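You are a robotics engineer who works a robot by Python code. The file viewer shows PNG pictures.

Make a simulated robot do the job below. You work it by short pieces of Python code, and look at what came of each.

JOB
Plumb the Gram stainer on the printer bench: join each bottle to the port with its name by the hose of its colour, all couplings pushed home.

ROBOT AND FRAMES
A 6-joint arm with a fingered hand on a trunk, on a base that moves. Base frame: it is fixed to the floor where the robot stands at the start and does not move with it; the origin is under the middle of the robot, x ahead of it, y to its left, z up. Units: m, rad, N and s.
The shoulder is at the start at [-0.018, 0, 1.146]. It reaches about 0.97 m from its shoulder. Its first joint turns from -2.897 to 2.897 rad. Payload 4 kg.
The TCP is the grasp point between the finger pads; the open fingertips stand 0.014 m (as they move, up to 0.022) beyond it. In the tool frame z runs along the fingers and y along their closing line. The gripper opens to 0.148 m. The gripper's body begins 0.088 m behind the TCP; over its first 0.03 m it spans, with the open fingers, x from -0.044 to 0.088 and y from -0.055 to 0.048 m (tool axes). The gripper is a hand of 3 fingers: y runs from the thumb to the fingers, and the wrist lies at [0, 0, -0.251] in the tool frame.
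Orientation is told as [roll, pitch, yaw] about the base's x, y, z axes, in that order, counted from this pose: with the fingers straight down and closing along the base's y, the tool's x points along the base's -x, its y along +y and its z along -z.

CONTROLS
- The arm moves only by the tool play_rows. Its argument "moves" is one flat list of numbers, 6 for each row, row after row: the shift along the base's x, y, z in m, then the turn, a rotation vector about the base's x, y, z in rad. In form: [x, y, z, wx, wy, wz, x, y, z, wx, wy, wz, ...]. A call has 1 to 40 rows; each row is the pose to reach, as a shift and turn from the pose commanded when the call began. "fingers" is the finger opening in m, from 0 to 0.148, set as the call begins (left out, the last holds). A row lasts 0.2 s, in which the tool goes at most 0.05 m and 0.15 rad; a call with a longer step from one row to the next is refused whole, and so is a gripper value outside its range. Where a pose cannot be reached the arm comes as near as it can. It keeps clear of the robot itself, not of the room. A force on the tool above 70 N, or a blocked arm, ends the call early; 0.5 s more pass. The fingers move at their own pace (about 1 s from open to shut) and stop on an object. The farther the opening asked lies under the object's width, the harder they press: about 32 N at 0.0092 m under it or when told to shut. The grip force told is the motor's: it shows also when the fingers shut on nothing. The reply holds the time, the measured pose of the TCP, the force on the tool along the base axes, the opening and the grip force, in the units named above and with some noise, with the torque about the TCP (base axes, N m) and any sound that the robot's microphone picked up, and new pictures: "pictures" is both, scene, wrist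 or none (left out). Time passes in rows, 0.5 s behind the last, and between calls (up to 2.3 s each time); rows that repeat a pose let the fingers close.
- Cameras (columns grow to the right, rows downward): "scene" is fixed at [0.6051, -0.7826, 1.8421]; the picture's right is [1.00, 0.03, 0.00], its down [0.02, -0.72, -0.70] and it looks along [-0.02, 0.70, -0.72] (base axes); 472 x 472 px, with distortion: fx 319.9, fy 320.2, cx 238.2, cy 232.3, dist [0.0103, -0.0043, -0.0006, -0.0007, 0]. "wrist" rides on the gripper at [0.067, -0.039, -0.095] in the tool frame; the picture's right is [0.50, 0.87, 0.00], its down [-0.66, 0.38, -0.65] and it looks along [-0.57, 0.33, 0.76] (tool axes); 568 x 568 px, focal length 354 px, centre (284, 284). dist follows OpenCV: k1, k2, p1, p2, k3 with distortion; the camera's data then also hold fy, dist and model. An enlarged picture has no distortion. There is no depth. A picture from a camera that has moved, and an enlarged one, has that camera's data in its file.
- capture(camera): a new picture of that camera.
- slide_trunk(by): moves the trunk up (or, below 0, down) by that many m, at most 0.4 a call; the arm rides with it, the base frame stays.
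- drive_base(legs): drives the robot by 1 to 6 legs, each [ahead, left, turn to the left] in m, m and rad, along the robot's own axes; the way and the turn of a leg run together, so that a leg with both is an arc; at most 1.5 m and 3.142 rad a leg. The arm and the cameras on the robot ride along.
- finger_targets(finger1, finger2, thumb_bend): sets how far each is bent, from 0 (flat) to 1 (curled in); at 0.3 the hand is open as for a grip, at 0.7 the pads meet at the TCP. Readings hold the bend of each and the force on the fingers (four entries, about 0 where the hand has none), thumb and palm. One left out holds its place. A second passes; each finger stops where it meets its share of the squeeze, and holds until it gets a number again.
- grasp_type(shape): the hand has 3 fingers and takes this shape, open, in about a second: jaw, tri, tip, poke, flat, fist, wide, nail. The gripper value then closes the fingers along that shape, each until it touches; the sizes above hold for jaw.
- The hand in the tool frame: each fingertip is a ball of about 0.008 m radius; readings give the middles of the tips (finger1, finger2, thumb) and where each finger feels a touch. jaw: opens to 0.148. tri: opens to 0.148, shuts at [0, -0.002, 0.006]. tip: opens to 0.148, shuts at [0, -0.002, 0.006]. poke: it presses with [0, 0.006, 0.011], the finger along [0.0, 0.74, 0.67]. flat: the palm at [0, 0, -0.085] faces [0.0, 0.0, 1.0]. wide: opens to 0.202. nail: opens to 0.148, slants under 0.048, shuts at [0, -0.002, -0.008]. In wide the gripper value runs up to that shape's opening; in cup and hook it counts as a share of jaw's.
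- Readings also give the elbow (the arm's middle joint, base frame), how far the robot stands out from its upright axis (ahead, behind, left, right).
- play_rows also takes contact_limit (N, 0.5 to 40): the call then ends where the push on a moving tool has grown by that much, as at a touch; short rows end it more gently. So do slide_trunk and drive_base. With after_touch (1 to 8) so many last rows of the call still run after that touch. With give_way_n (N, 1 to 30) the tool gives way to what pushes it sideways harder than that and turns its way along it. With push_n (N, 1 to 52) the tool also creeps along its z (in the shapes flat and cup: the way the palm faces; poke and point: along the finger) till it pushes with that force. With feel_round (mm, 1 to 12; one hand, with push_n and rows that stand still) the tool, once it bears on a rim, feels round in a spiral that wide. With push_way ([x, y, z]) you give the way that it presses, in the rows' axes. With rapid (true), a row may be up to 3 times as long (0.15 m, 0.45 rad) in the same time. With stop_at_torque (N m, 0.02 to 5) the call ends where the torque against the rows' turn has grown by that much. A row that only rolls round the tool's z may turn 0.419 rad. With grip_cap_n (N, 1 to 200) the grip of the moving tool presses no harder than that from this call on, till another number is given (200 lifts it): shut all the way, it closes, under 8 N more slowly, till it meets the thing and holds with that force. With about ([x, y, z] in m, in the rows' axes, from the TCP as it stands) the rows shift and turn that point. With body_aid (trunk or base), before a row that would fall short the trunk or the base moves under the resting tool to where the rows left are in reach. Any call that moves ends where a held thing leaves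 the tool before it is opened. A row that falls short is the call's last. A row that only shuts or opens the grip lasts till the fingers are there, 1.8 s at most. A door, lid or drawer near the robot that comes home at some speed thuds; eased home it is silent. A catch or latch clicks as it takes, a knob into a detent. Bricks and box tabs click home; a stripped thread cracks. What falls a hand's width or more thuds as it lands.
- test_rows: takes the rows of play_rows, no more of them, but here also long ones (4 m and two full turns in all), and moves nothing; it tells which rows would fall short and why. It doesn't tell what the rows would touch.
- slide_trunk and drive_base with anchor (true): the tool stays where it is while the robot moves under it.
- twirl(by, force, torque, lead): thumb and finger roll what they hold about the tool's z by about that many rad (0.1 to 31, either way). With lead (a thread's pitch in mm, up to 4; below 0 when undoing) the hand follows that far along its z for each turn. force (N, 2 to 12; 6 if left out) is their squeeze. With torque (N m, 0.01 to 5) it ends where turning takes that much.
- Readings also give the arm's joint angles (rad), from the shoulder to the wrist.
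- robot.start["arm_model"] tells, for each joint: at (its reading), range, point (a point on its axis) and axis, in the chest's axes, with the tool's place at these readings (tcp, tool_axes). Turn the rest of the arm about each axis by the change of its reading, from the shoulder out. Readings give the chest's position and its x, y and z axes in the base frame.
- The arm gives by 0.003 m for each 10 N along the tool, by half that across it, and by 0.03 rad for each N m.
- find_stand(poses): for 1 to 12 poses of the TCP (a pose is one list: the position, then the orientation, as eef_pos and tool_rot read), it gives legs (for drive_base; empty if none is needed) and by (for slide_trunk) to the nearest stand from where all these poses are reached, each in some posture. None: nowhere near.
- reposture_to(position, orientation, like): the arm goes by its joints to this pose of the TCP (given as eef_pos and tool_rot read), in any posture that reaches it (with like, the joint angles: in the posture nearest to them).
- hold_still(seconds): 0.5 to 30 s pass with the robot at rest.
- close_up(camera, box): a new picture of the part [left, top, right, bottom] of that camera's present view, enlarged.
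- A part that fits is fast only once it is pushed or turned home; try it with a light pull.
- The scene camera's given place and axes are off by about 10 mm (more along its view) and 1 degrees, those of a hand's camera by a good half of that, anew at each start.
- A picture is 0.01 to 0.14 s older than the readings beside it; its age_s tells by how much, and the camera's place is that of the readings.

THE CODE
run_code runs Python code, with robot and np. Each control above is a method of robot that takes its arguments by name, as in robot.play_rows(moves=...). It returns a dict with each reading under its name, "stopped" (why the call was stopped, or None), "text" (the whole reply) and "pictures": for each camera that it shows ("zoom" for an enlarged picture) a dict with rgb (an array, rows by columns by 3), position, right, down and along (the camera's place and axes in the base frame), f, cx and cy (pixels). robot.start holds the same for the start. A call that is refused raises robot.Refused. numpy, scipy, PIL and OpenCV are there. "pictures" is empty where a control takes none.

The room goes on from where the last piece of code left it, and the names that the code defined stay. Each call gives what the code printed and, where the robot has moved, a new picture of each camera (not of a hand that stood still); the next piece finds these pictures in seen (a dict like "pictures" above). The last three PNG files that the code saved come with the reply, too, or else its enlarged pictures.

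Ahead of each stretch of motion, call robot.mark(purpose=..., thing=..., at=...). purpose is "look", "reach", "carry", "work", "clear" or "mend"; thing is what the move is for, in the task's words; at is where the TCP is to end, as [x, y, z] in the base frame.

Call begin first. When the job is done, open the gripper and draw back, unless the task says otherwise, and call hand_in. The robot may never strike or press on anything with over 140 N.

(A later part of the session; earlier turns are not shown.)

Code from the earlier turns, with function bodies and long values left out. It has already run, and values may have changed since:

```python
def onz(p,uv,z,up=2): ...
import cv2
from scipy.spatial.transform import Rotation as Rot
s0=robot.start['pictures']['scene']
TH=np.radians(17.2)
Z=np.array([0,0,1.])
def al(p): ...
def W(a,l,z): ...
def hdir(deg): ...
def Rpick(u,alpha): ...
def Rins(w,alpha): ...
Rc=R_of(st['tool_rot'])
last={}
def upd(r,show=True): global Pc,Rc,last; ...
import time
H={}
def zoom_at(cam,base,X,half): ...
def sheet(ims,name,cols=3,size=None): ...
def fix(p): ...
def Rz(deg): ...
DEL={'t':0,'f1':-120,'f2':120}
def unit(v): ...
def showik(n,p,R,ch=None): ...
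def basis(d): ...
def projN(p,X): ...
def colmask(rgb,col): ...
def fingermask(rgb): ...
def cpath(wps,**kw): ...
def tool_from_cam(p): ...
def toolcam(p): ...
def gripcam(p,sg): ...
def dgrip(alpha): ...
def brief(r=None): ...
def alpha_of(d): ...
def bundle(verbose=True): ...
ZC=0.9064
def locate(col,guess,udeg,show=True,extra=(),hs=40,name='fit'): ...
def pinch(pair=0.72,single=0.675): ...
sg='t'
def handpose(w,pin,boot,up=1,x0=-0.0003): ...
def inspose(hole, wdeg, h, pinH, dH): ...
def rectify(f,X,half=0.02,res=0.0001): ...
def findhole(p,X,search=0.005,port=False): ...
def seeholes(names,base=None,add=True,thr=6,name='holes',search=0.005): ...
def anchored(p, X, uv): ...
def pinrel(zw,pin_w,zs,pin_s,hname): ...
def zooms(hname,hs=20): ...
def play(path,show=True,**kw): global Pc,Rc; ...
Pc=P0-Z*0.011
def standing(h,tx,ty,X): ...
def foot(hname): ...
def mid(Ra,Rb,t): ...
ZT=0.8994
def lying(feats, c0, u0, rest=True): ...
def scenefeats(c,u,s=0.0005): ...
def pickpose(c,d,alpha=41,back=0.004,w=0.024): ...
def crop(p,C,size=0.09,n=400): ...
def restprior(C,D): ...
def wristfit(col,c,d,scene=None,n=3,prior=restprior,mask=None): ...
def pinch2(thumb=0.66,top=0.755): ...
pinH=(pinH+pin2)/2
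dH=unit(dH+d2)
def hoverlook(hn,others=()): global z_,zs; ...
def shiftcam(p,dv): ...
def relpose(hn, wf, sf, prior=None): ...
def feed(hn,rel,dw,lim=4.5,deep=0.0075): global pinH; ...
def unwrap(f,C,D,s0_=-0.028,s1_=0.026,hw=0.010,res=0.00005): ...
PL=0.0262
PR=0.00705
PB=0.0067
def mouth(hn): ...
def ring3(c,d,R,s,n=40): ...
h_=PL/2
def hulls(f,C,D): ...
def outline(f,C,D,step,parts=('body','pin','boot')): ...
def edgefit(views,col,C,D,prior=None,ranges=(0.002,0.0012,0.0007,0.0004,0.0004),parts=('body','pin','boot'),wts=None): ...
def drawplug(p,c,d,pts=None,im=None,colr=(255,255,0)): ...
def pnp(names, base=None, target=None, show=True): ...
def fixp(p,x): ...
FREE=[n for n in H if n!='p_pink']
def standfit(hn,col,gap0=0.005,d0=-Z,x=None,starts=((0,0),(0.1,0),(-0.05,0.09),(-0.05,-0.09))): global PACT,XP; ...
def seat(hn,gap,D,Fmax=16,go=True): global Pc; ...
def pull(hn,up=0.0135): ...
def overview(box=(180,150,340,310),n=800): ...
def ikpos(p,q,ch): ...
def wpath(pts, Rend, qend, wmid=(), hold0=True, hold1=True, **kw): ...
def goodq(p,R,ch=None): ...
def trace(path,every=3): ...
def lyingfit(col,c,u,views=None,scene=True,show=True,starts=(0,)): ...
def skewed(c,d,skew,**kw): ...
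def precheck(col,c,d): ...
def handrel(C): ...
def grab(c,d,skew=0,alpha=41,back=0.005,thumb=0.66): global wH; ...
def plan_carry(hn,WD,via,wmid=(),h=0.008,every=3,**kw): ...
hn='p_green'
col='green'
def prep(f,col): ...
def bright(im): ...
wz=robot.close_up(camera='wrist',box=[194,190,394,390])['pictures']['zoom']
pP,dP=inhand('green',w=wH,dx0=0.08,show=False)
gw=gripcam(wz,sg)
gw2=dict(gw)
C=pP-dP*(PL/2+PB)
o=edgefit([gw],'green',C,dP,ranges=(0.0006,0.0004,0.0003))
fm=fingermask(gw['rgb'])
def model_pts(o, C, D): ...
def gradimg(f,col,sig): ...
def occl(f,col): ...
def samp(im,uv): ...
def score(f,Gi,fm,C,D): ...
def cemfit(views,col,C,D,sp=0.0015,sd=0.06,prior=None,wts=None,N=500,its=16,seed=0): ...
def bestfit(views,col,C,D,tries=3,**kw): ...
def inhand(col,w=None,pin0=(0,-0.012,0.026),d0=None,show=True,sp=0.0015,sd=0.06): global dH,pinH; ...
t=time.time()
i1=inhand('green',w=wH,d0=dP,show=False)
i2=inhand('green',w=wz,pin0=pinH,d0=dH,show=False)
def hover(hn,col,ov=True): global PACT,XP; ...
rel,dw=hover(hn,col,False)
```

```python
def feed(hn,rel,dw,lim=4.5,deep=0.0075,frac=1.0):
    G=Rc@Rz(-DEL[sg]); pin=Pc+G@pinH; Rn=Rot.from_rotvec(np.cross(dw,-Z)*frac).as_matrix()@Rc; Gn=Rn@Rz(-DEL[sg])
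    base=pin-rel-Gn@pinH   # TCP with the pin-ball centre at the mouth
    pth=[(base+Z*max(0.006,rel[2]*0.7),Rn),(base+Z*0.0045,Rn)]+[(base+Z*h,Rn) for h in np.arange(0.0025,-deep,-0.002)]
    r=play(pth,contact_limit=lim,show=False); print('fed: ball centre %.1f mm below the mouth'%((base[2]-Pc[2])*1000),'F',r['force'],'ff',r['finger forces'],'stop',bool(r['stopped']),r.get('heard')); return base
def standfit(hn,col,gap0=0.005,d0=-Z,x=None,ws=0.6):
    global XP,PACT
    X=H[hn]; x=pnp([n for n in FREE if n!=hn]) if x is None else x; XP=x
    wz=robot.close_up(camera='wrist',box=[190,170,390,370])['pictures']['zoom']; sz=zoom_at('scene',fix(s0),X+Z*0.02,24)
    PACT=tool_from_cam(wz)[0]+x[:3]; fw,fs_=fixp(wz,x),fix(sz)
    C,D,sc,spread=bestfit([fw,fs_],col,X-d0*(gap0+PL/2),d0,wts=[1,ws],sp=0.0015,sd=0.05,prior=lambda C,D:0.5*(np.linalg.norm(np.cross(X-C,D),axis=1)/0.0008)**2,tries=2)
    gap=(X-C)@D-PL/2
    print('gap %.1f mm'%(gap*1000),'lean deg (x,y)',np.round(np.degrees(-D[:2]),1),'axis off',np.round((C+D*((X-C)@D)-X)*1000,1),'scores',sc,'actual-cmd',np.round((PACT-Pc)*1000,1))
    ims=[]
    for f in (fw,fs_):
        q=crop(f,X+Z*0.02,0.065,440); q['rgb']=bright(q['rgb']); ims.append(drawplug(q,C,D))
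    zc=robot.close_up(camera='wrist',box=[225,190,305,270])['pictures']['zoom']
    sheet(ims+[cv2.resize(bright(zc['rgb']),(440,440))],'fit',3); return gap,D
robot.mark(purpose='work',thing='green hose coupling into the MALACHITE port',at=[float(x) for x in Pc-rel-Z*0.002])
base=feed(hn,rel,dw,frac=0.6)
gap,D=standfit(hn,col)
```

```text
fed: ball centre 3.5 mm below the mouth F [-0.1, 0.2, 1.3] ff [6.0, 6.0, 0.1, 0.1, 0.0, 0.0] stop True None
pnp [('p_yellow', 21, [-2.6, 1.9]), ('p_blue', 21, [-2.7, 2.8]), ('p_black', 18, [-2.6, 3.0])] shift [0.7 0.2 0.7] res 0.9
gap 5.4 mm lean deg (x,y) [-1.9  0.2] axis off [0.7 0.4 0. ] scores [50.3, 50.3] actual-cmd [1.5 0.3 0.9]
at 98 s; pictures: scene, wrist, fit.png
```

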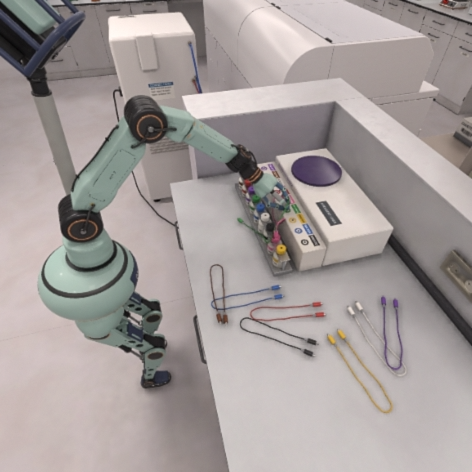

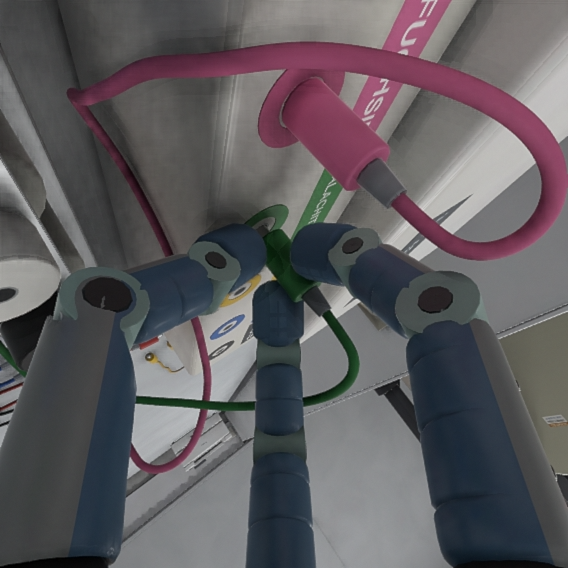

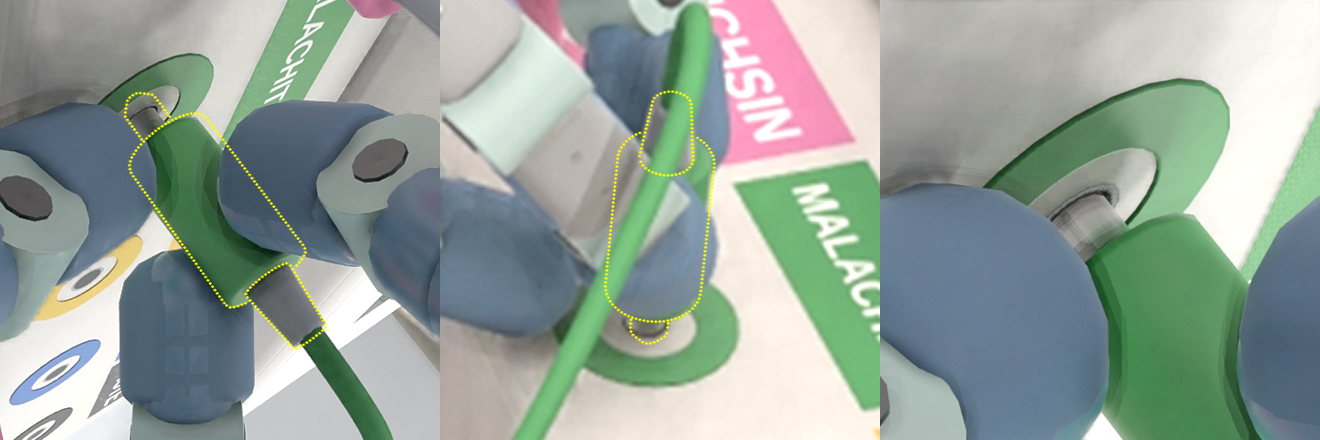

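```python
def seat(hn,col,gap,D,depth=0.012):
    global Pc
    r=upd(robot.finger_targets(finger1=0.645,finger2=0.645),False)
    gap2,D2=standfit(hn,col,gap,D,x=None)
    if abs(gap2-gap)>0.002 or gap2>0.0068 or np.linalg.norm(D2[:2])>0.17: print('CHECK'); return None
    return press(hn,gap2,D2,depth)
def press(hn,gap,D,depth=0.012):
    global Pc
    X=H[hn]; G=Rc@Rz(-DEL[sg]); wd=unit(np.cross(Z,G[:,0])); wd=wd*np.sign(wd@-G[:,2]); top=X-D*(gap+PL); Rn=Rins(wd,40)@Rz(DEL[sg])
    Pc=0.5*(PACT+np.array(last['eef_pos'])+XP[:3])+Z*0.0008
    tgt=top+wd*0.0085+Z*0.0072
    r=play([(Pc*0.55+tgt*0.45,mid(Rc,Rn,0.45)),(tgt,Rn)],show=False,fingers=0.024)
    r=upd(robot.finger_targets(finger1=0.755,finger2=0.755),False); print('on the shoulder: F',r['force'],'ff',r['finger forces'][:2],[np.round(t,4).tolist() for t in r['fingertips'][:2]])
    P0=Pc.copy(); back=np.r_[(X-top)[:2],0]; pth=[]
    for dz in np.array([0.2,0.4,0.58,0.75,0.9,1.0])*depth:
        F=max(0,(dz-0.001)/0.00061); pth.append((P0-Z*dz+back*np.clip((F-2)/8,0,1)+wd*0.00007*F,Rc))
    r=play(pth+[pth[-1]],show=False); print('pressed: F',r['force'],'ff',r['finger forces'][:2],'heard',r.get('heard'),r['stopped'])
    ok='snap' in r['text']
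    zc,za=mouth(hn); sheet([bright(zc['rgb']),bright(za['rgb'])],'home',2,380)
    if ok and hn in FREE: FREE.remove(hn)
    return ok
robot.mark(purpose='work',thing='green hose coupling, pressed home in the MALACHITE port',at=[float(x) for x in H[hn]+Z*0.033])
print(seat(hn,col,gap,D))
```

```text
pnp [('p_yellow', 22, [-2.6, 1.9]), ('p_blue', 21, [-2.7, 2.6]), ('p_black', 18, [-2.6, 3.0])] shift [0.7 0.3 0.7] res 0.9
gap 5.1 mm lean deg (x,y) [0.1 1.3] axis off [ 0.5 -0.9  0. ] scores [63.7, 63.6] actual-cmd [1.5 0.4 0.7]
on the shoulder: F [0.6, -0.1, 2.2] ff [6.6, 7.5] [[0.0089, 0.0018, 0.0027], [-0.009, 0.0022, 0.0032]]
OFF [-0.0021  0.0016  0.0088]
pressed: F [-2.4, 0.5, 17.0] ff [11.3, 12.8] heard None None
False
at 103 s; pictures: scene, wrist, fit.png, home.png
```

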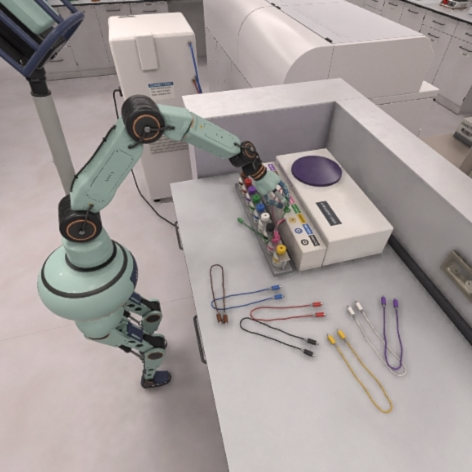

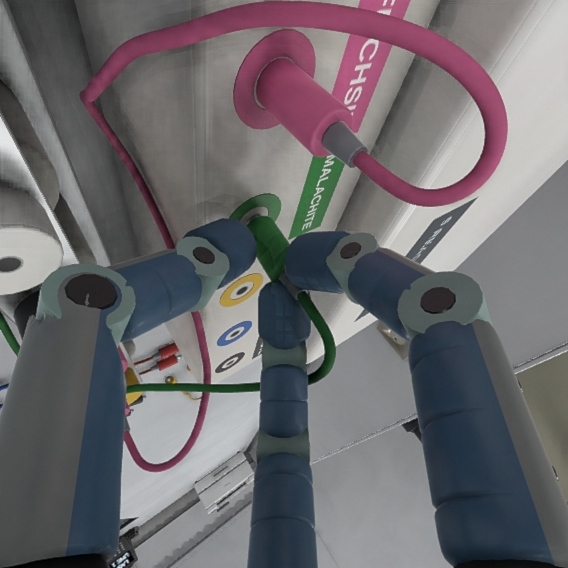

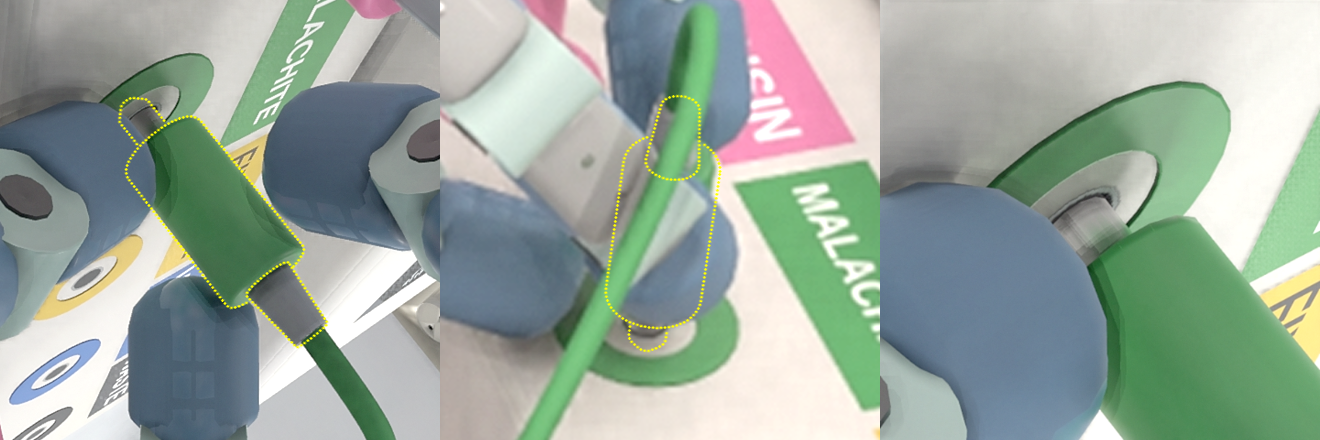

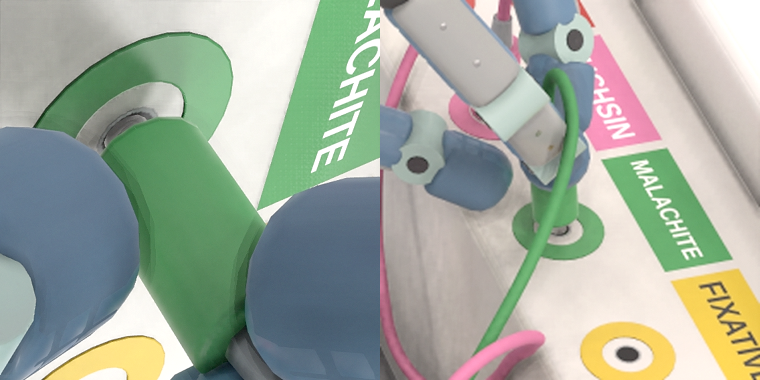

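```python
brief(); gap,D=standfit(hn,col,0.0045,unit([0.12,0,-1]))
```

```text
bend [0.7, 0.7, 0.64] ff [11.3, 12.8, 0.0, 0.1, 0.0, 0.0] tq [-0.02, -0.1, 0.01] 
 tips(grip) [[0.009, 0.0046, 0.0045], [-0.009, 0.0052, 0.0032], [-0.0002, -0.0203, 0.006]]
 touch(grip) [[0.0046, 0.0044, 0.0048], [-0.0045, 0.0034, 0.005], None]
pnp [('p_yellow', 25, [-1.6, 0.0]), ('p_blue', 24, [-1.3, 0.1]), ('p_black', 23, [-1.0, -0.2])] shift [1.  0.4 0.2] res 1.2
gap 4.2 mm lean deg (x,y) [-7.7  2.9] axis off [ 0.  -1.   0.1] scores [44.7, 43.7] actual-cmd [-1.7  1.   7.6]
at 103 s; pictures: fit.png
```

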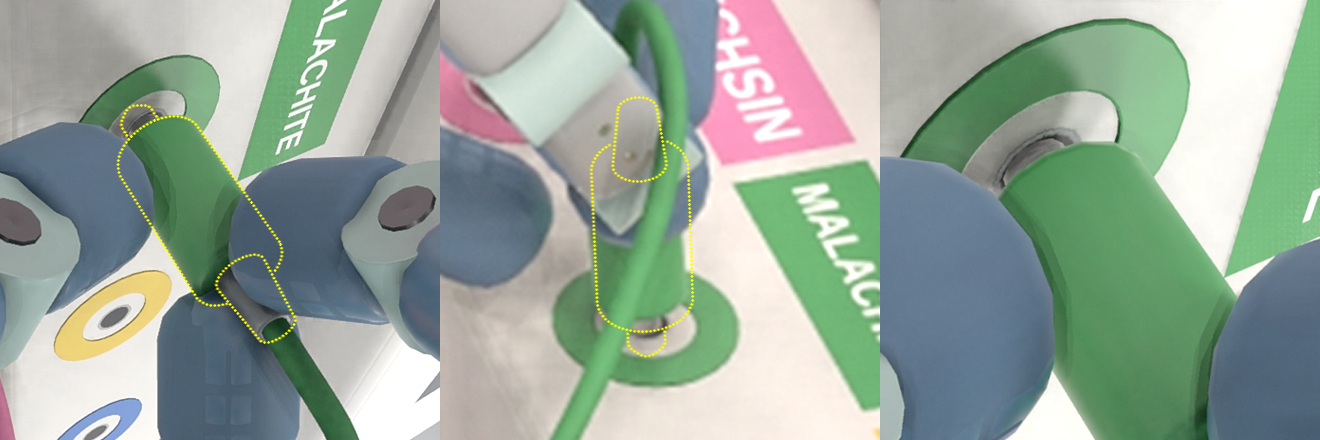

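```python
def upright(hn,D,gain=1.15,extra=0.0):
    P0=Pc.copy(); mv=np.r_[D[:2],0]*0.031*gain
    r=play([(P0+mv*t-Z*extra*t,Rc) for t in (0.35,0.7,1,1)],show=False); print('upright: F',r['force'],'heard',r.get('heard'))
    ok='snap' in r['text']; zc,za=mouth(hn); sheet([bright(zc['rgb']),bright(za['rgb'])],'home',2,380)
    if ok and hn in FREE: FREE.remove(hn)
    return ok
print(upright(hn,D)); brief()
cg1,dg1=None,None
sheet([overview((200,170,310,280),700)],'fit',1)
```

```text
OFF [-0.0002  0.0017  0.0049]
upright: F [0.2, -0.3, 9.4] heard snap
True
 bend [0.7, 0.7, 0.64] ff [8.4, 8.6, 0.0, 0.0, 0.1, 0.0] tq [-0.04, -0.04, 0.04] 
 tips(grip) [[0.009, 0.0043, 0.0025], [-0.0087, 0.0044, 0.0029], [-0.0002, -0.0203, 0.006]]
 touch(grip) [[0.0044, 0.0032, 0.005], [-0.0043, 0.0027, 0.0043], None]
  ['heard: snap']
at 104 s; pictures: scene, wrist, home.png, fit.png
```

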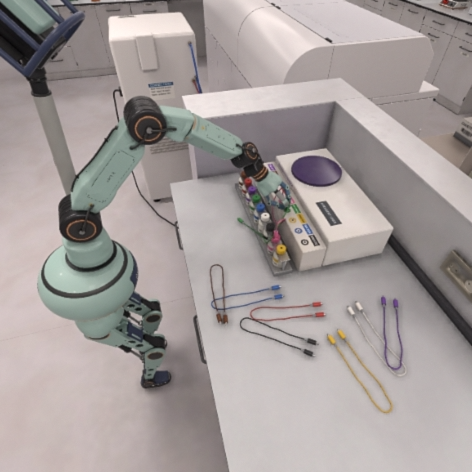

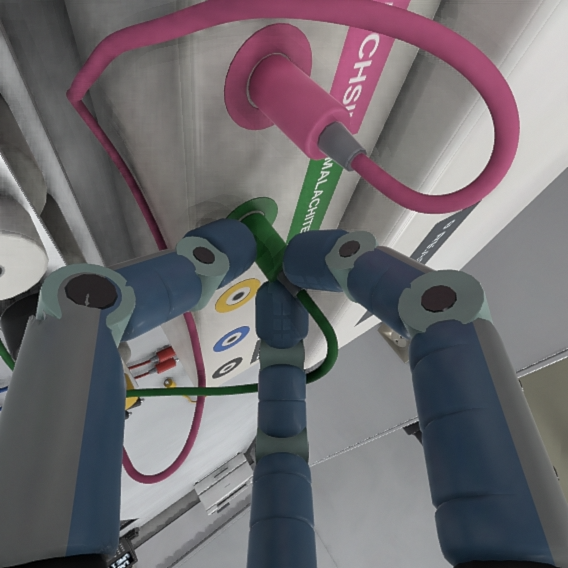

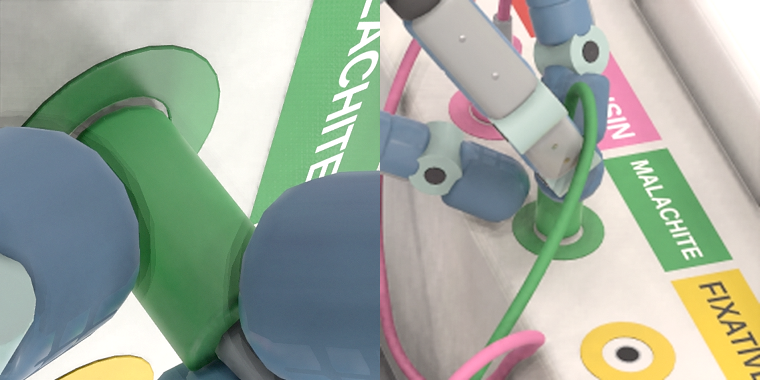

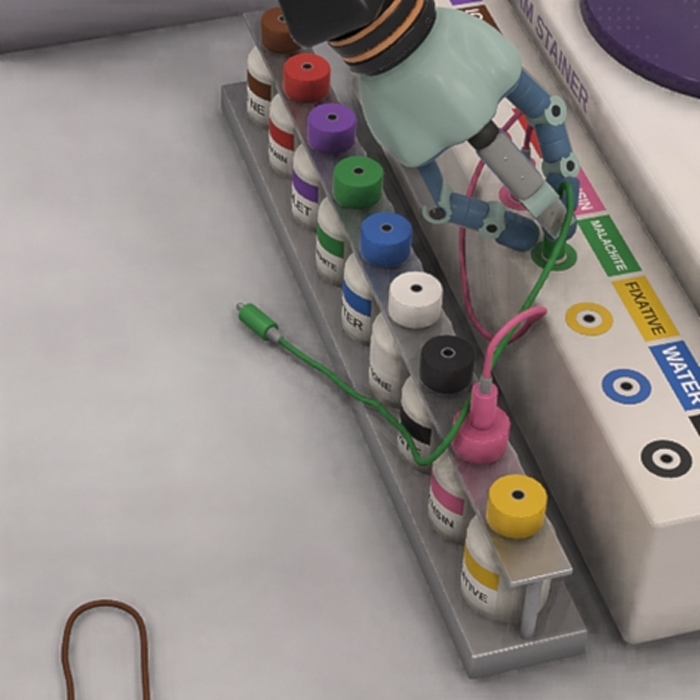

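```python
gap,D=standfit(hn,col,0.001,-Z)
```

```text
pnp [('p_yellow', 25, [-0.9, 0.0]), ('p_blue', 25, [-0.6, -0.1]), ('p_black', 23, [-0.1, -0.8])] shift [0.5 0.2 0. ] res 0.6
gap -0.7 mm lean deg (x,y) [0.1 0.8] axis off [ 0.  -0.7  0. ] scores [47.1, 47.1] actual-cmd [-1.2  1.5  4.3]
at 104 s; pictures: fit.png
```

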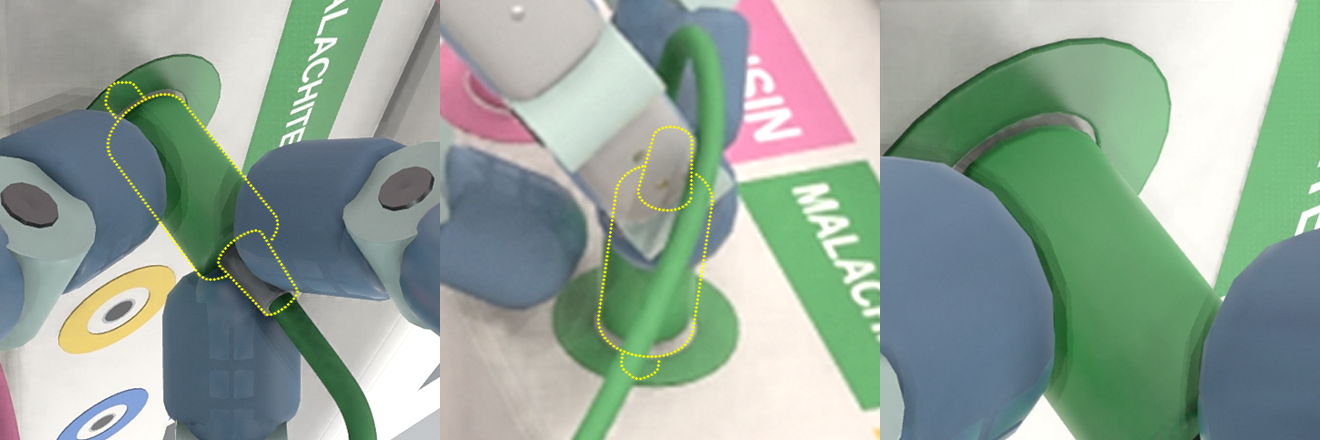

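```python
P0=Pc.copy()
r=play([(P0-Z*0.003,Rc),(P0-Z*0.0055,Rc)],show=False); print(r['force'],r.get('heard'))
zc,za=mouth(hn); sheet([bright(zc['rgb']),bright(za['rgb'])],'home',2,380)
```

```text
OFF [-0.0013  0.0018  0.0087]
[-0.1, -0.7, 16.5] None
at 105 s; pictures: scene, wrist, home.png
```

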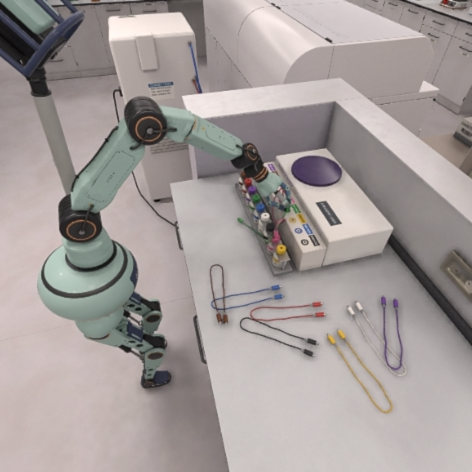

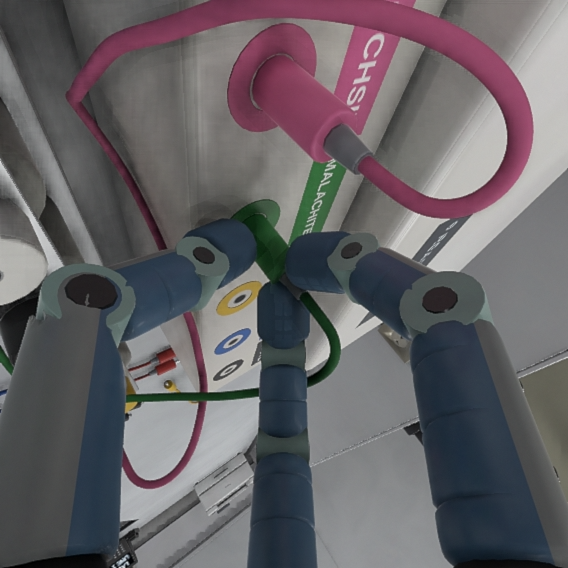

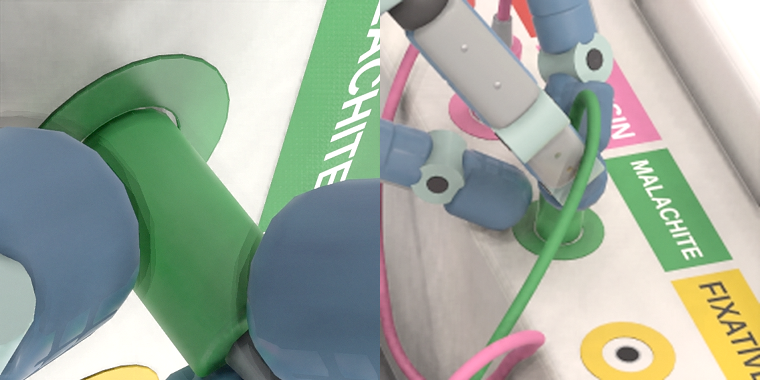

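```python
def pull(up=0.017):
    P0=Pc.copy()
    r=play([(P0+Z*up*t,Rc) for t in (0.45,0.8,1,1)],show=False)
    print('pull: F',r['force'],'ff',r['finger forces'][:2],r.get('heard'))
robot.mark(purpose='work',thing='green hose coupling, light pull to check it',at=[float(x) for x in Pc+Z*0.017])
pull(); zc,za=mouth(hn); sheet([bright(zc['rgb']),bright(za['rgb'])],'home',2,380)
def restP(C,D): return 0.5*((C[:,2]-np.abs(D[:,2])*(PL/2-0.001)-PR*np.sqrt(1-D[:,2]**2)-ZT)/0.001)**2
def lyingfit(col,c,u,views=(),scene=True,show=True,sp=0.003,sd=0.12,pitch=(0.0,0.2),name='fit'):
    V=[fix(v) for v in views]
    if scene: V.append(fix(zoom_at('scene',fix(s0),c,30)))
    C,D,sc,spread=bestfit(V,col,np.array(c),unit(u),sp=sp,sd=sd,prior=lambda C,D:restP(C,D)+0.5*((-D[:,2]-pitch[0])/pitch[1])**2)
    print(col,'c',C,'al',al(C),'yaw %.1f pitch %.1f'%(np.degrees(np.arctan2(D[1],D[0])),np.degrees(np.arcsin(-D[2]))),'scores',sc,'spread %.1f'%(spread*1000))
    if show:
        ims=[]
        for f in V:
            q=crop(f,C,0.08,360); q['rgb']=bright(q['rgb']); ims.append(drawplug(q,C,D))
        sheet(ims,name,len(V))
    return C,D
def fromov(box,n,pin,boot,z=ZC):
    f=fix(s0); pts=[]
    for q in (pin,boot):
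        uv=(box[0]+q[0]*(box[2]-box[0])/n,box[1]+q[1]*(box[3]-box[1])/n); pts.append(onz(f,uv,z,1))
    u=unit(pts[0]-pts[1]); return pts[0]*0.54+pts[1]*0.46,u
c,u=fromov((200,170,310,280),700,(241,306),(278,338)); print(c,u)
c,d=lyingfit('green',c,u,pitch=(0.1,0.12))
```

```text
pull: F [-0.1, -0.8, -0.1] ff [3.2, 3.2] None
[0.5763 0.1969 0.9064] [-0.6491  0.7607  0.    ]
green c [0.5765 0.1943 0.9069] al [0.6082 0.0151 0.9069] yaw 129.3 pitch 2.3 scores [55.8, 55.8, 55.7] spread 0.0
at 106 s; pictures: scene, wrist, home.png, fit.png
```

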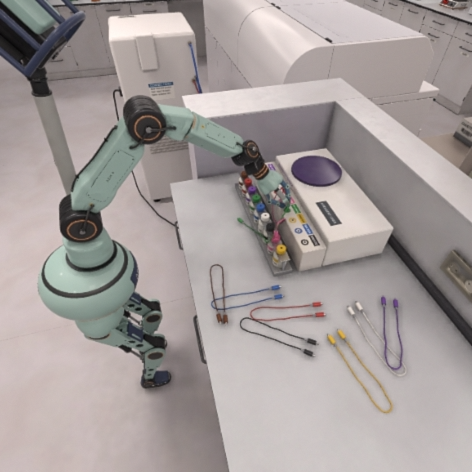

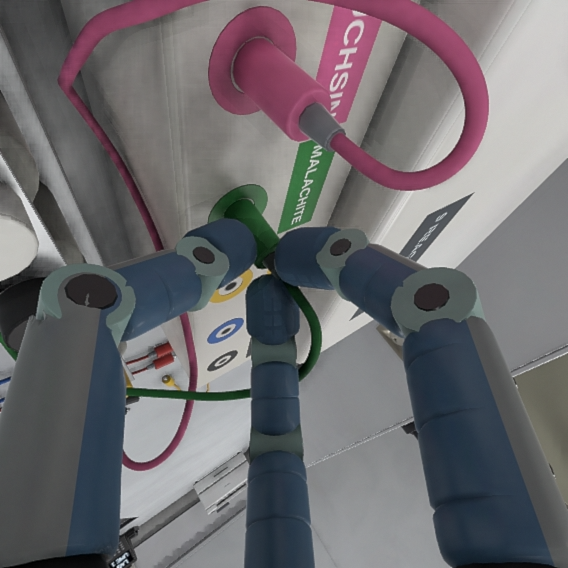

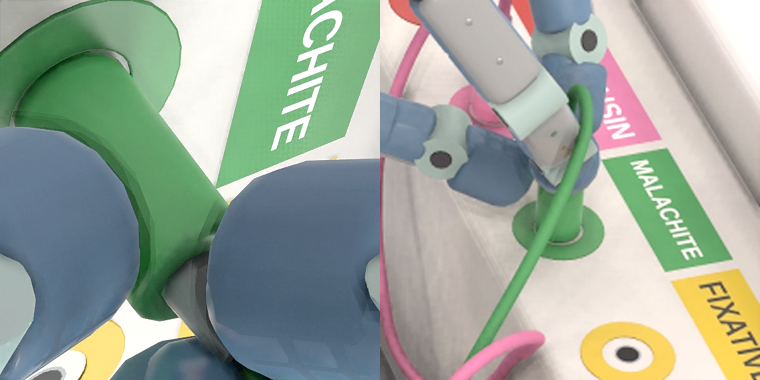

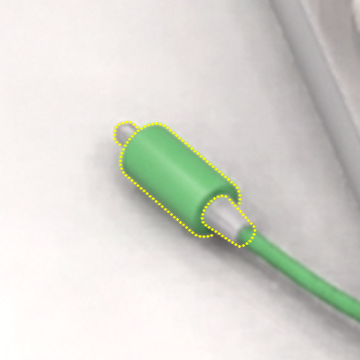

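```python
def bdir(deg): return hdir(deg+np.degrees(TH))
def Rvert(thumb_b): return Rpick(bdir(thumb_b),90)
n_=bdir(22); tip=c+n_*0.0205-unit([d[0],d[1],0])*0.003; tip[2]=0.9095
Rr=Rot.from_rotvec(np.cross(Z,n_)*np.radians(2)).as_matrix()@Rvert(142)
rk=tip-Rr@np.array([0.073*0.866,0.073*0.5,0.006]); print(al(tip),al(rk))
for t in ([0.0632,0.0365,0.006],[-0.0632,0.0365,0.006],[0,-0.073,0.006]): print(al(rk+Rr@np.array(t)))
wd=unit([-Rc[0,2],-Rc[1,2],0])
full=cpath([(Pc+Z*0.075+wd*0.015,Rc),(W(0.60,-0.03,1.14),mid(Rc,Rr,0.7)),(rk+Z*0.15-n_*0.01,Rr),(rk+Z*0.02,Rr)]); trace(full,1)
```

```text
[0.6283 0.02   0.9095] [ 0.5609 -0.0072  0.918 ]
[0.6283 0.02   0.9095]
[ 0.5506 -0.0796  0.9133]
[0.5032 0.0377 0.9133]
0 [ 0.755 -0.081  1.072] wr [ 0.61 -0.01  1.27] [-0.13  0.5   1.56 -0.83  0.5   1.2 ] 
1 [ 0.737 -0.074  1.106] wr [ 0.6  -0.01  1.31] [-0.14  0.43  1.56 -0.68  0.58  1.07] 
2 [ 0.706 -0.064  1.127] wr [ 0.59 -0.    1.34] [-0.15  0.37  1.56 -0.52  0.71  0.96] 
3 [ 0.67  -0.052  1.134] wr [ 0.58 -0.    1.36] [-0.16  0.32  1.56 -0.38  0.83  0.89] 
4 [ 0.634 -0.041  1.134] wr [ 0.57 -0.    1.37] [-0.17  0.29  1.58 -0.27  0.94  0.86] 
5 [ 0.6   -0.029  1.125] wr [ 0.56 -0.    1.37] [-0.17  0.28  1.61 -0.18  1.03  0.84] 
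6 [ 0.573 -0.019  1.099] wr [ 0.56 -0.    1.35] [-0.16  0.29  1.65 -0.1   1.05  0.83] 
7 [ 0.562 -0.014  1.062] wr [ 0.56 -0.01  1.31] [-0.16  0.33  1.7  -0.06  1.    0.83] 
8 [ 0.559 -0.011  1.024] wr [ 0.56 -0.01  1.27] [-0.15  0.39  1.74 -0.04  0.93  0.83] 
9 [ 0.559 -0.009  0.985] wr [ 0.57 -0.01  1.24] [-0.15  0.45  1.76 -0.04  0.85  0.83] 
10 [ 0.56  -0.008  0.952] wr [ 0.57 -0.    1.2 ] [-0.15  0.51  1.77 -0.04  0.79  0.84] 
11 [ 0.561 -0.007  0.938] wr [ 0.57 -0.    1.19] [-0.15  0.53  1.77 -0.04  0.76  0.84]
at 106 s; pictures: none, as the robot has not moved
```

```python
robot.mark(purpose='clear',thing='green hose coupling',at=[float(x) for x in full[3][0]])
r=play(full[:4],fingers=0.024,show=False)
robot.mark(purpose='reach',thing='free end of the green hose',at=[float(x) for x in rk])
r=play(full[4:],fingers=0.13)
wf=robot.capture(camera='wrist')['pictures']['wrist']
zz=zoom_at('wrist',fix(wf),c,90)
c,d=lyingfit('green',c,d,views=[zz],scene=False,show=False,sp=0.002,sd=0.08)
P,R=tool_from_cam(wf); f1t=P+R@np.array(last['fingertips'][0]); print('f1 tip',al(f1t),'beyond the axis by',(f1t-c)@n_)
sheet([drawplug(fix(zz),c,d),overview((200,170,310,280),568)],'fit',2)
```

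```text
t 110.9 stop None pos [0.5384 0.1593 0.9374] al [ 0.5614 -0.007   0.9374] rpy [-0.017, -0.029, -1.935] F [0.6, 0.3, -0.6] w 0.1297 gf 0.0
green c [0.5769 0.193  0.906 ] al [0.6081 0.0138 0.906 ] yaw 129.3 pitch 3.5 scores [50.4, 50.4, 50.4] spread 0.0
f1 tip [0.6277 0.0212 0.9283] beyond the axis by 0.020930234229641416
at 111 s; pictures: scene, wrist, fit.png
```

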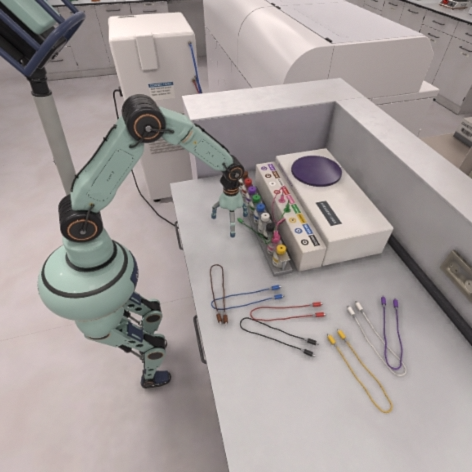

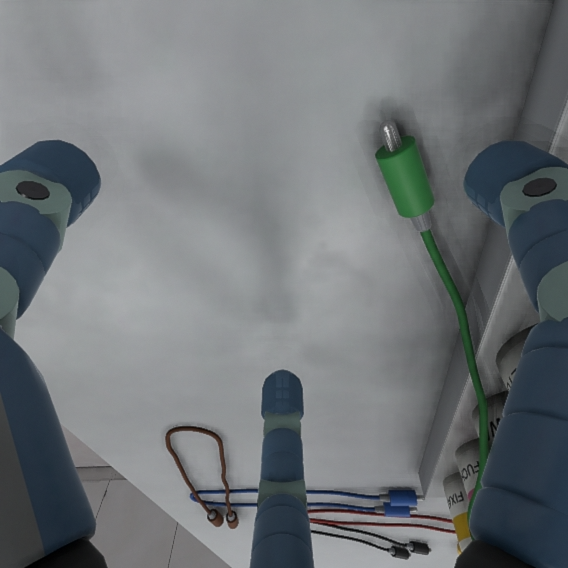

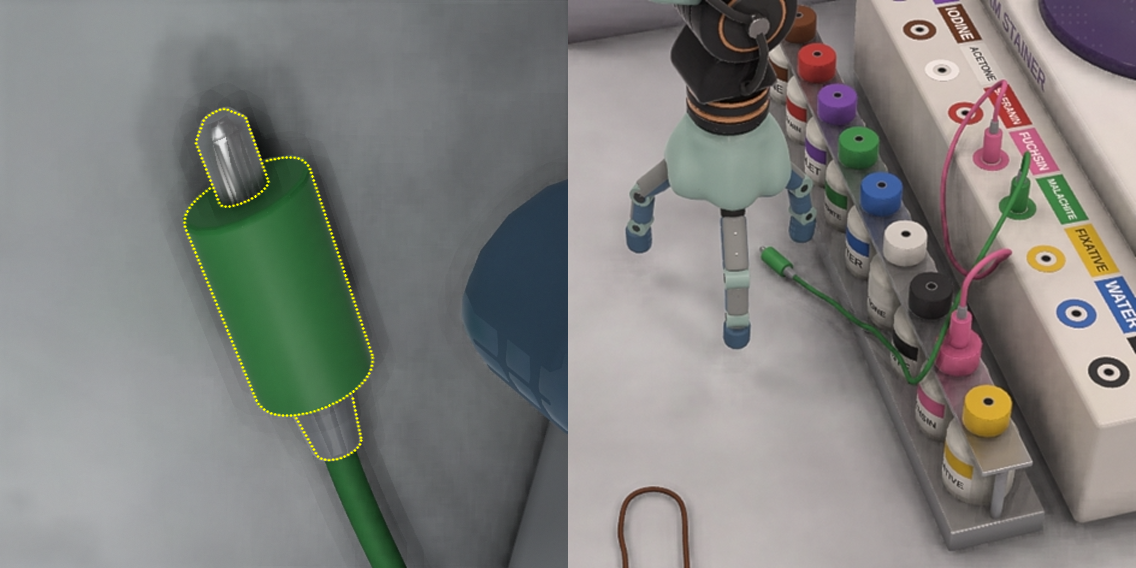

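```python
print(DEL, PL, PB, sg)
brief()
w=robot.capture(camera='wrist')['pictures']['wrist']
sheet([overview((150,110,400,360),800), cv2.resize(w['rgb'],(800,800))],'now',2)
```

```text
{'t': 0, 'f1': -120, 'f2': 120} 0.0262 0.0067 t
 bend [0.35, 0.35, 0.35] ff [0.0, 0.0, 0.1, 0.1, 0.0, 0.0] tq [0.01, -0.01, 0.0] 
 tips(grip) [[0.0631, 0.0365, 0.0062], [-0.0634, 0.0372, 0.0063], [-0.0002, -0.0729, 0.0063]]
at 111 s; pictures: now.png
```

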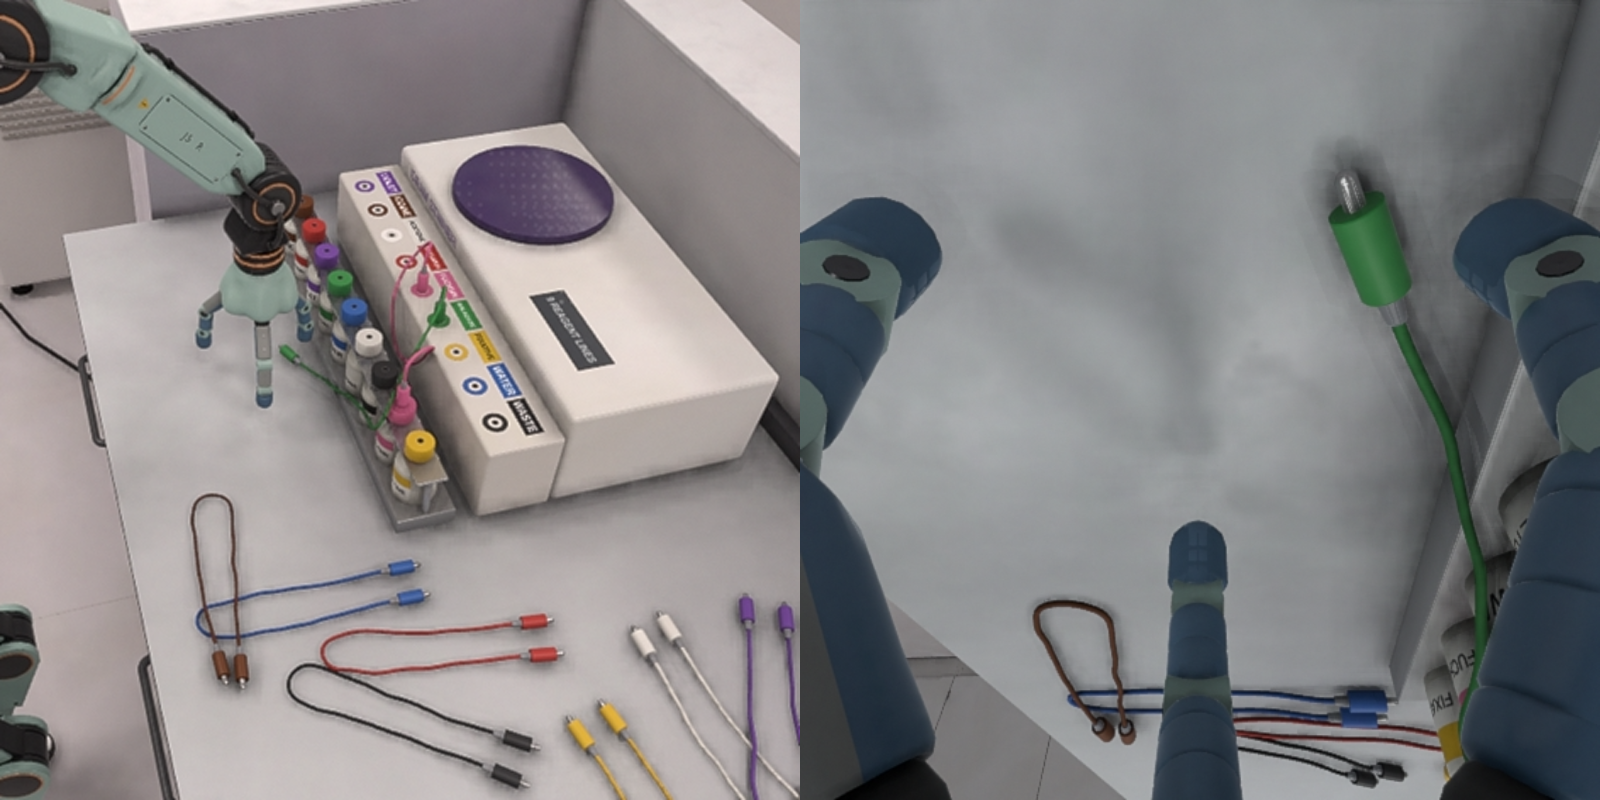

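```python
robot.mark(purpose='work',thing='green hose plug (rake it clear of the rack)',at=[float(x) for x in rk-n_*0.055])
r=play(cpath([(rk,Rc)],vmax=0.008),contact_limit=3); print(r['finger forces'])
if not r['stopped']:
    r=play(cpath([(rk-n_*0.055,Rc)],vmax=0.012)); print(r['finger forces'])
w=robot.capture(camera='wrist')['pictures']['wrist']
sheet([overview((150,110,400,360),800), cv2.resize(w['rgb'],(800,800))],'now',2)
```

```text
t 112.2 stop None pos [0.5375 0.1589 0.9186] al [ 0.5605 -0.0071  0.9186] rpy [-0.017, -0.029, -1.935] F [-0.8, 0.0, 0.4] w 0.1297 gf 0.2
[0.0, 0.0, 0.1, 0.0, 0.0, 0.1]
t 113.7 stop None pos [0.4949 0.125  0.9182] al [ 0.5097 -0.0269  0.9182] rpy [-0.015, -0.027, -1.937] F [0.7, 0.5, -0.1] w 0.1297 gf 0.1
[0.1, 0.0, 0.0, 0.0, 0.1, 0.0]
at 114 s; pictures: scene, wrist, now.png
```

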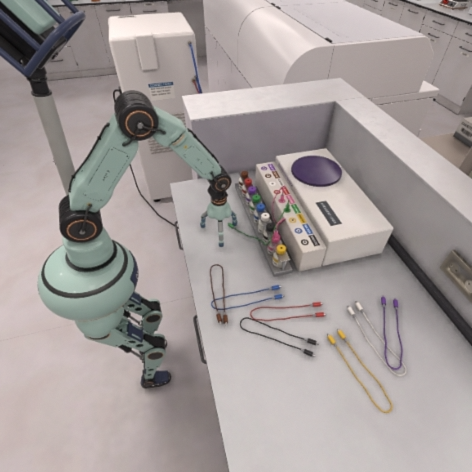

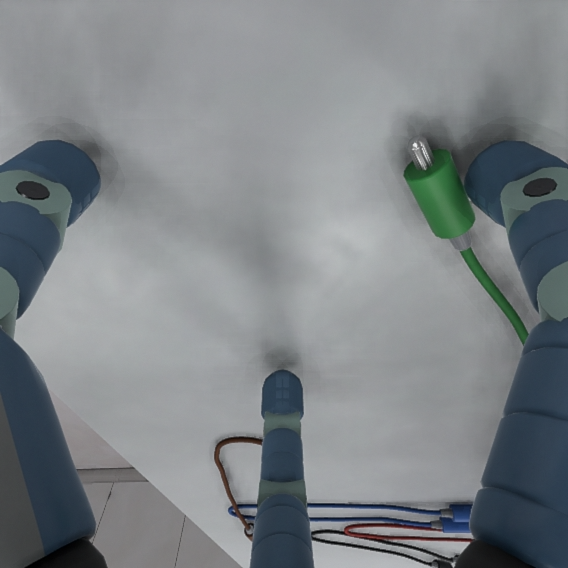

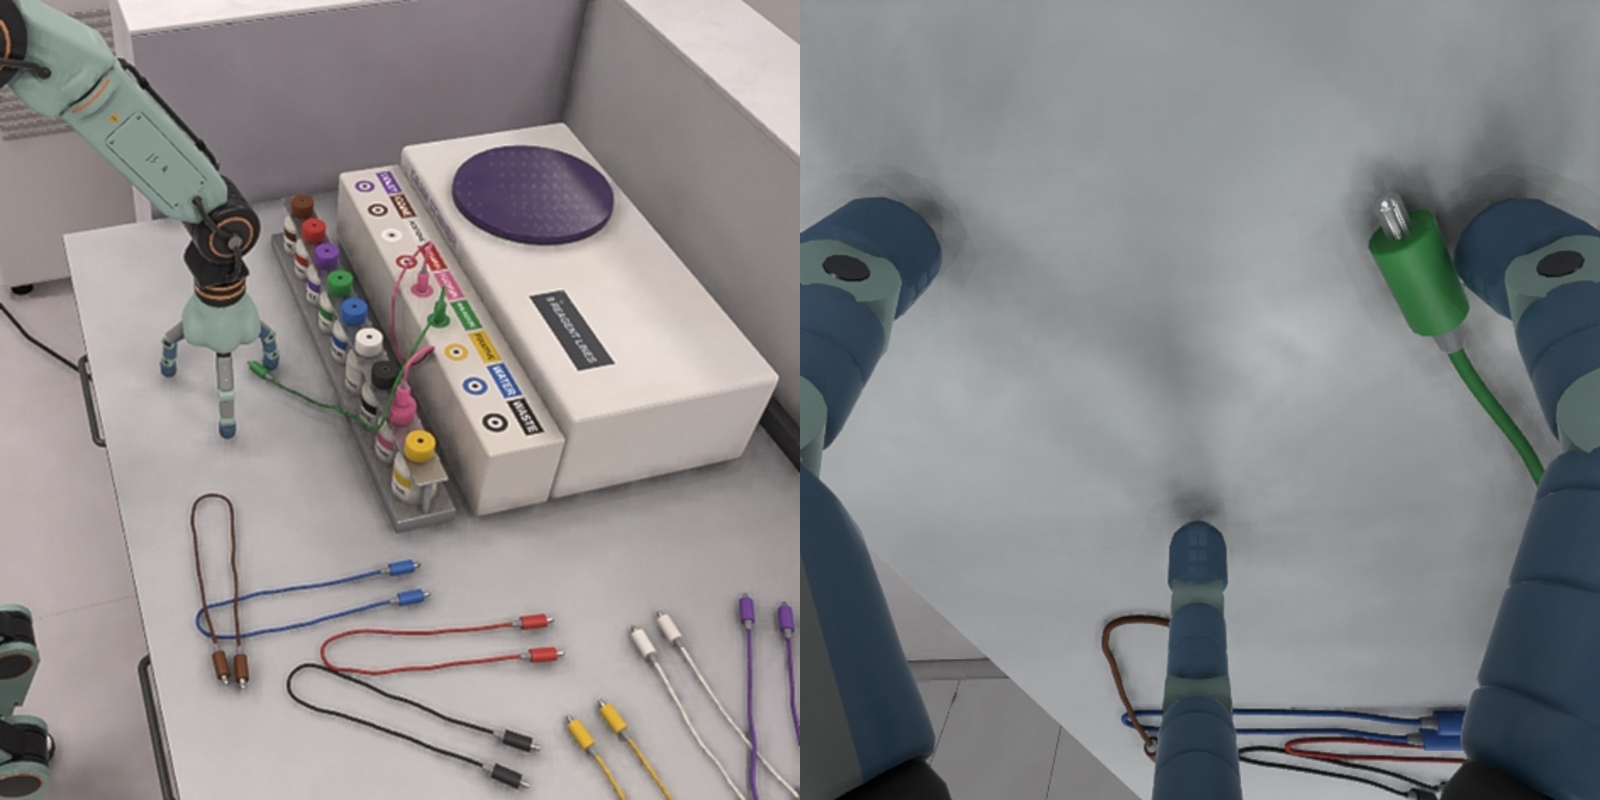

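```python
w_=robot.close_up(camera='wrist',box=[340,100,540,300])['pictures']['zoom']
c0=np.array([0.5769,0.193,0.906])-n_*0.049
c,d=lyingfit('green',c0,hdir(132),[w_])
for alpha in (41,46,50):
  for sk in (0,-7):
    tg,Rt=skewed(c,d,sk,alpha=alpha,back=0.005)
    # points of the hand: camera, body corners, wrist
    pts={'cam':[0.067,-0.039,-0.095],'b1':[0.088,-0.055,-0.088],'b2':[0.088,0.048,-0.088],'b3':[0.088,-0.055,-0.118],'b4':[-0.044,-0.055,-0.118],'wrist':[0,0,-0.251]}
    print(alpha,sk,{k:np.round(al(tg+Rt@np.array(v)),3).tolist() for k,v in pts.items()})
    showik('',tg,Rt)
```

```text
green c [0.5381 0.1629 0.9064] al [ 0.5623 -0.0035  0.9064] yaw 135.9 pitch 0.6 scores [84.7, 84.7, 84.7] spread 0.0
41 0 {'cam': [0.646, -0.016, 1.012], 'b1': [0.656, 0.008, 1.02], 'b2': [0.689, -0.052, 0.943], 'b3': [0.667, -0.012, 1.04], 'b4': [0.551, -0.075, 1.04], 'wrist': [0.655, -0.174, 1.087]}
 [([0.15, 0.9, 1.38, 0.66, 1.41, 0.57], True), ([0.15, 0.9, 1.38, -2.48, -1.41, -2.57], True)]
41 -7 {'cam': [0.644, -0.026, 1.012], 'b1': [0.658, -0.003, 1.02], 'b2': [0.683, -0.067, 0.943], 'b3': [0.666, -0.024, 1.04], 'b4': [0.544, -0.073, 1.04], 'wrist': [0.635, -0.183, 1.087]}
 [([0.17, 0.86, 1.47, 0.73, 1.33, 0.59], True), ([0.17, 0.86, 1.47, -2.41, -1.33, -2.55], True)]
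46 0 {'cam': [0.641, -0.008, 1.016], 'b1': [0.652, 0.016, 1.022], 'b2': [0.688, -0.049, 0.951], 'b3': [0.662, -0.002, 1.043], 'b4': [0.546, -0.065, 1.043], 'wrist': [0.647, -0.159, 1.102]}
 [([0.13, 0.85, 1.43, 0.62, 1.32, 0.59], True), ([0.13, 0.85, 1.43, -2.52, -1.32, -2.55], True)]
46 -7 {'cam': [0.641, -0.017, 1.016], 'b1': [0.654, 0.006, 1.022], 'b2': [0.682, -0.064, 0.951], 'b3': [0.662, -0.014, 1.043], 'b4': [0.539, -0.062, 1.043], 'wrist': [0.629, -0.168, 1.102]}
 [([0.15, 0.82, 1.51, 0.69, 1.25, 0.62], True), ([0.15, 0.82, 1.51, -2.45, -1.25, -2.52], True)]
50 0 {'cam': [0.638, -0.002, 1.018], 'b1': [0.648, 0.023, 1.023], 'b2': [0.686, -0.047, 0.957], 'b3': [0.657, 0.007, 1.046], 'b4': [0.541, -0.057, 1.046], 'wrist': [0.641, -0.147, 1.114]}
 [([0.11, 0.81, 1.47, 0.59, 1.25, 0.62], True), ([0.11, 0.81, 1.47, -2.55, -1.25, -2.53], True)]
50 -7 {'cam': [0.638, -0.01, 1.018], 'b1': [0.651, 0.013, 1.023], 'b2': [0.681, -0.061, 0.957], 'b3': [0.658, -0.005, 1.046], 'b4': [0.536, -0.053, 1.046], 'wrist': [0.624, -0.155, 1.114]}
 [([0.13, 0.78, 1.55, 0.66, 1.18, 0.65], True), ([0.13, 0.78, 1.55, -2.49, -1.18, -2.49], True)]
at 114 s; pictures: fit.png
```

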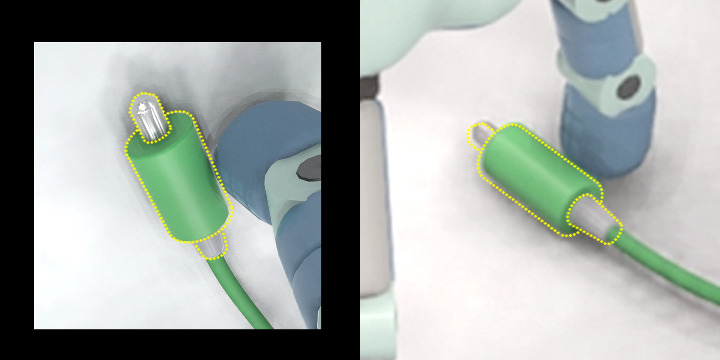

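```python
e=Pc+bdir(216)*0.026
robot.mark(purpose='work',thing='green hose plug (rake it clear of the rack)',at=[float(x) for x in e])
r=play(cpath([(e,Rc)],vmax=0.012)); print(r['finger forces'])
w_=robot.close_up(camera='wrist',box=[340,100,540,300])['pictures']['zoom']
c,d=lyingfit('green',c+bdir(212)*0.025,hdir(138),[w_])
def handpts(tg,Rt):
    pts={'cam':[0.067,-0.039,-0.095],'camedge':[0.088,-0.025,-0.088],'pip1':[0.055,0.032,-0.05],'palm1':[0.044,0.026,-0.1],'wrist':[0,0,-0.251]}
    return {k:np.round(al(tg+Rt@np.array(v)),3).tolist() for k,v in pts.items()}
for alpha in (41,45):
  for sk in (0,-6):
    tg,Rt=skewed(c,d,sk,alpha=alpha,back=0.005); print(alpha,sk,handpts(tg,Rt))
```

```text
t 114.8 stop None pos [0.479  0.1043 0.9189] al [ 0.4884 -0.042   0.9189] rpy [-0.015, -0.027, -1.937] F [-0.2, -0.7, -0.6] w 0.1297 gf 0.1
[0.1, 0.0, 0.0, 0.0, 0.1, 0.0]
green c [0.5242 0.1409 0.9065] al [ 0.5424 -0.0204  0.9065] yaw 143.6 pitch 0.5 scores [92.1, 92.1, 92.1] spread 0.0
41 0 {'cam': [0.627, -0.022, 1.012], 'camedge': [0.646, -0.013, 0.997], 'pip1': [0.625, -0.04, 0.929], 'palm1': [0.636, -0.073, 0.967], 'wrist': [0.658, -0.177, 1.086]}
41 -6 {'cam': [0.627, -0.03, 1.012], 'camedge': [0.647, -0.023, 0.997], 'pip1': [0.623, -0.048, 0.929], 'palm1': [0.631, -0.082, 0.967], 'wrist': [0.641, -0.187, 1.086]}
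45 0 {'cam': [0.622, -0.016, 1.015], 'camedge': [0.642, -0.008, 1.0], 'pip1': [0.624, -0.038, 0.933], 'palm1': [0.634, -0.07, 0.973], 'wrist': [0.65, -0.166, 1.099]}
45 -6 {'cam': [0.623, -0.024, 1.015], 'camedge': [0.644, -0.018, 1.0], 'pip1': [0.622, -0.046, 0.933], 'palm1': [0.629, -0.079, 0.973], 'wrist': [0.635, -0.176, 1.099]}
at 115 s; pictures: scene, wrist, fit.png
```

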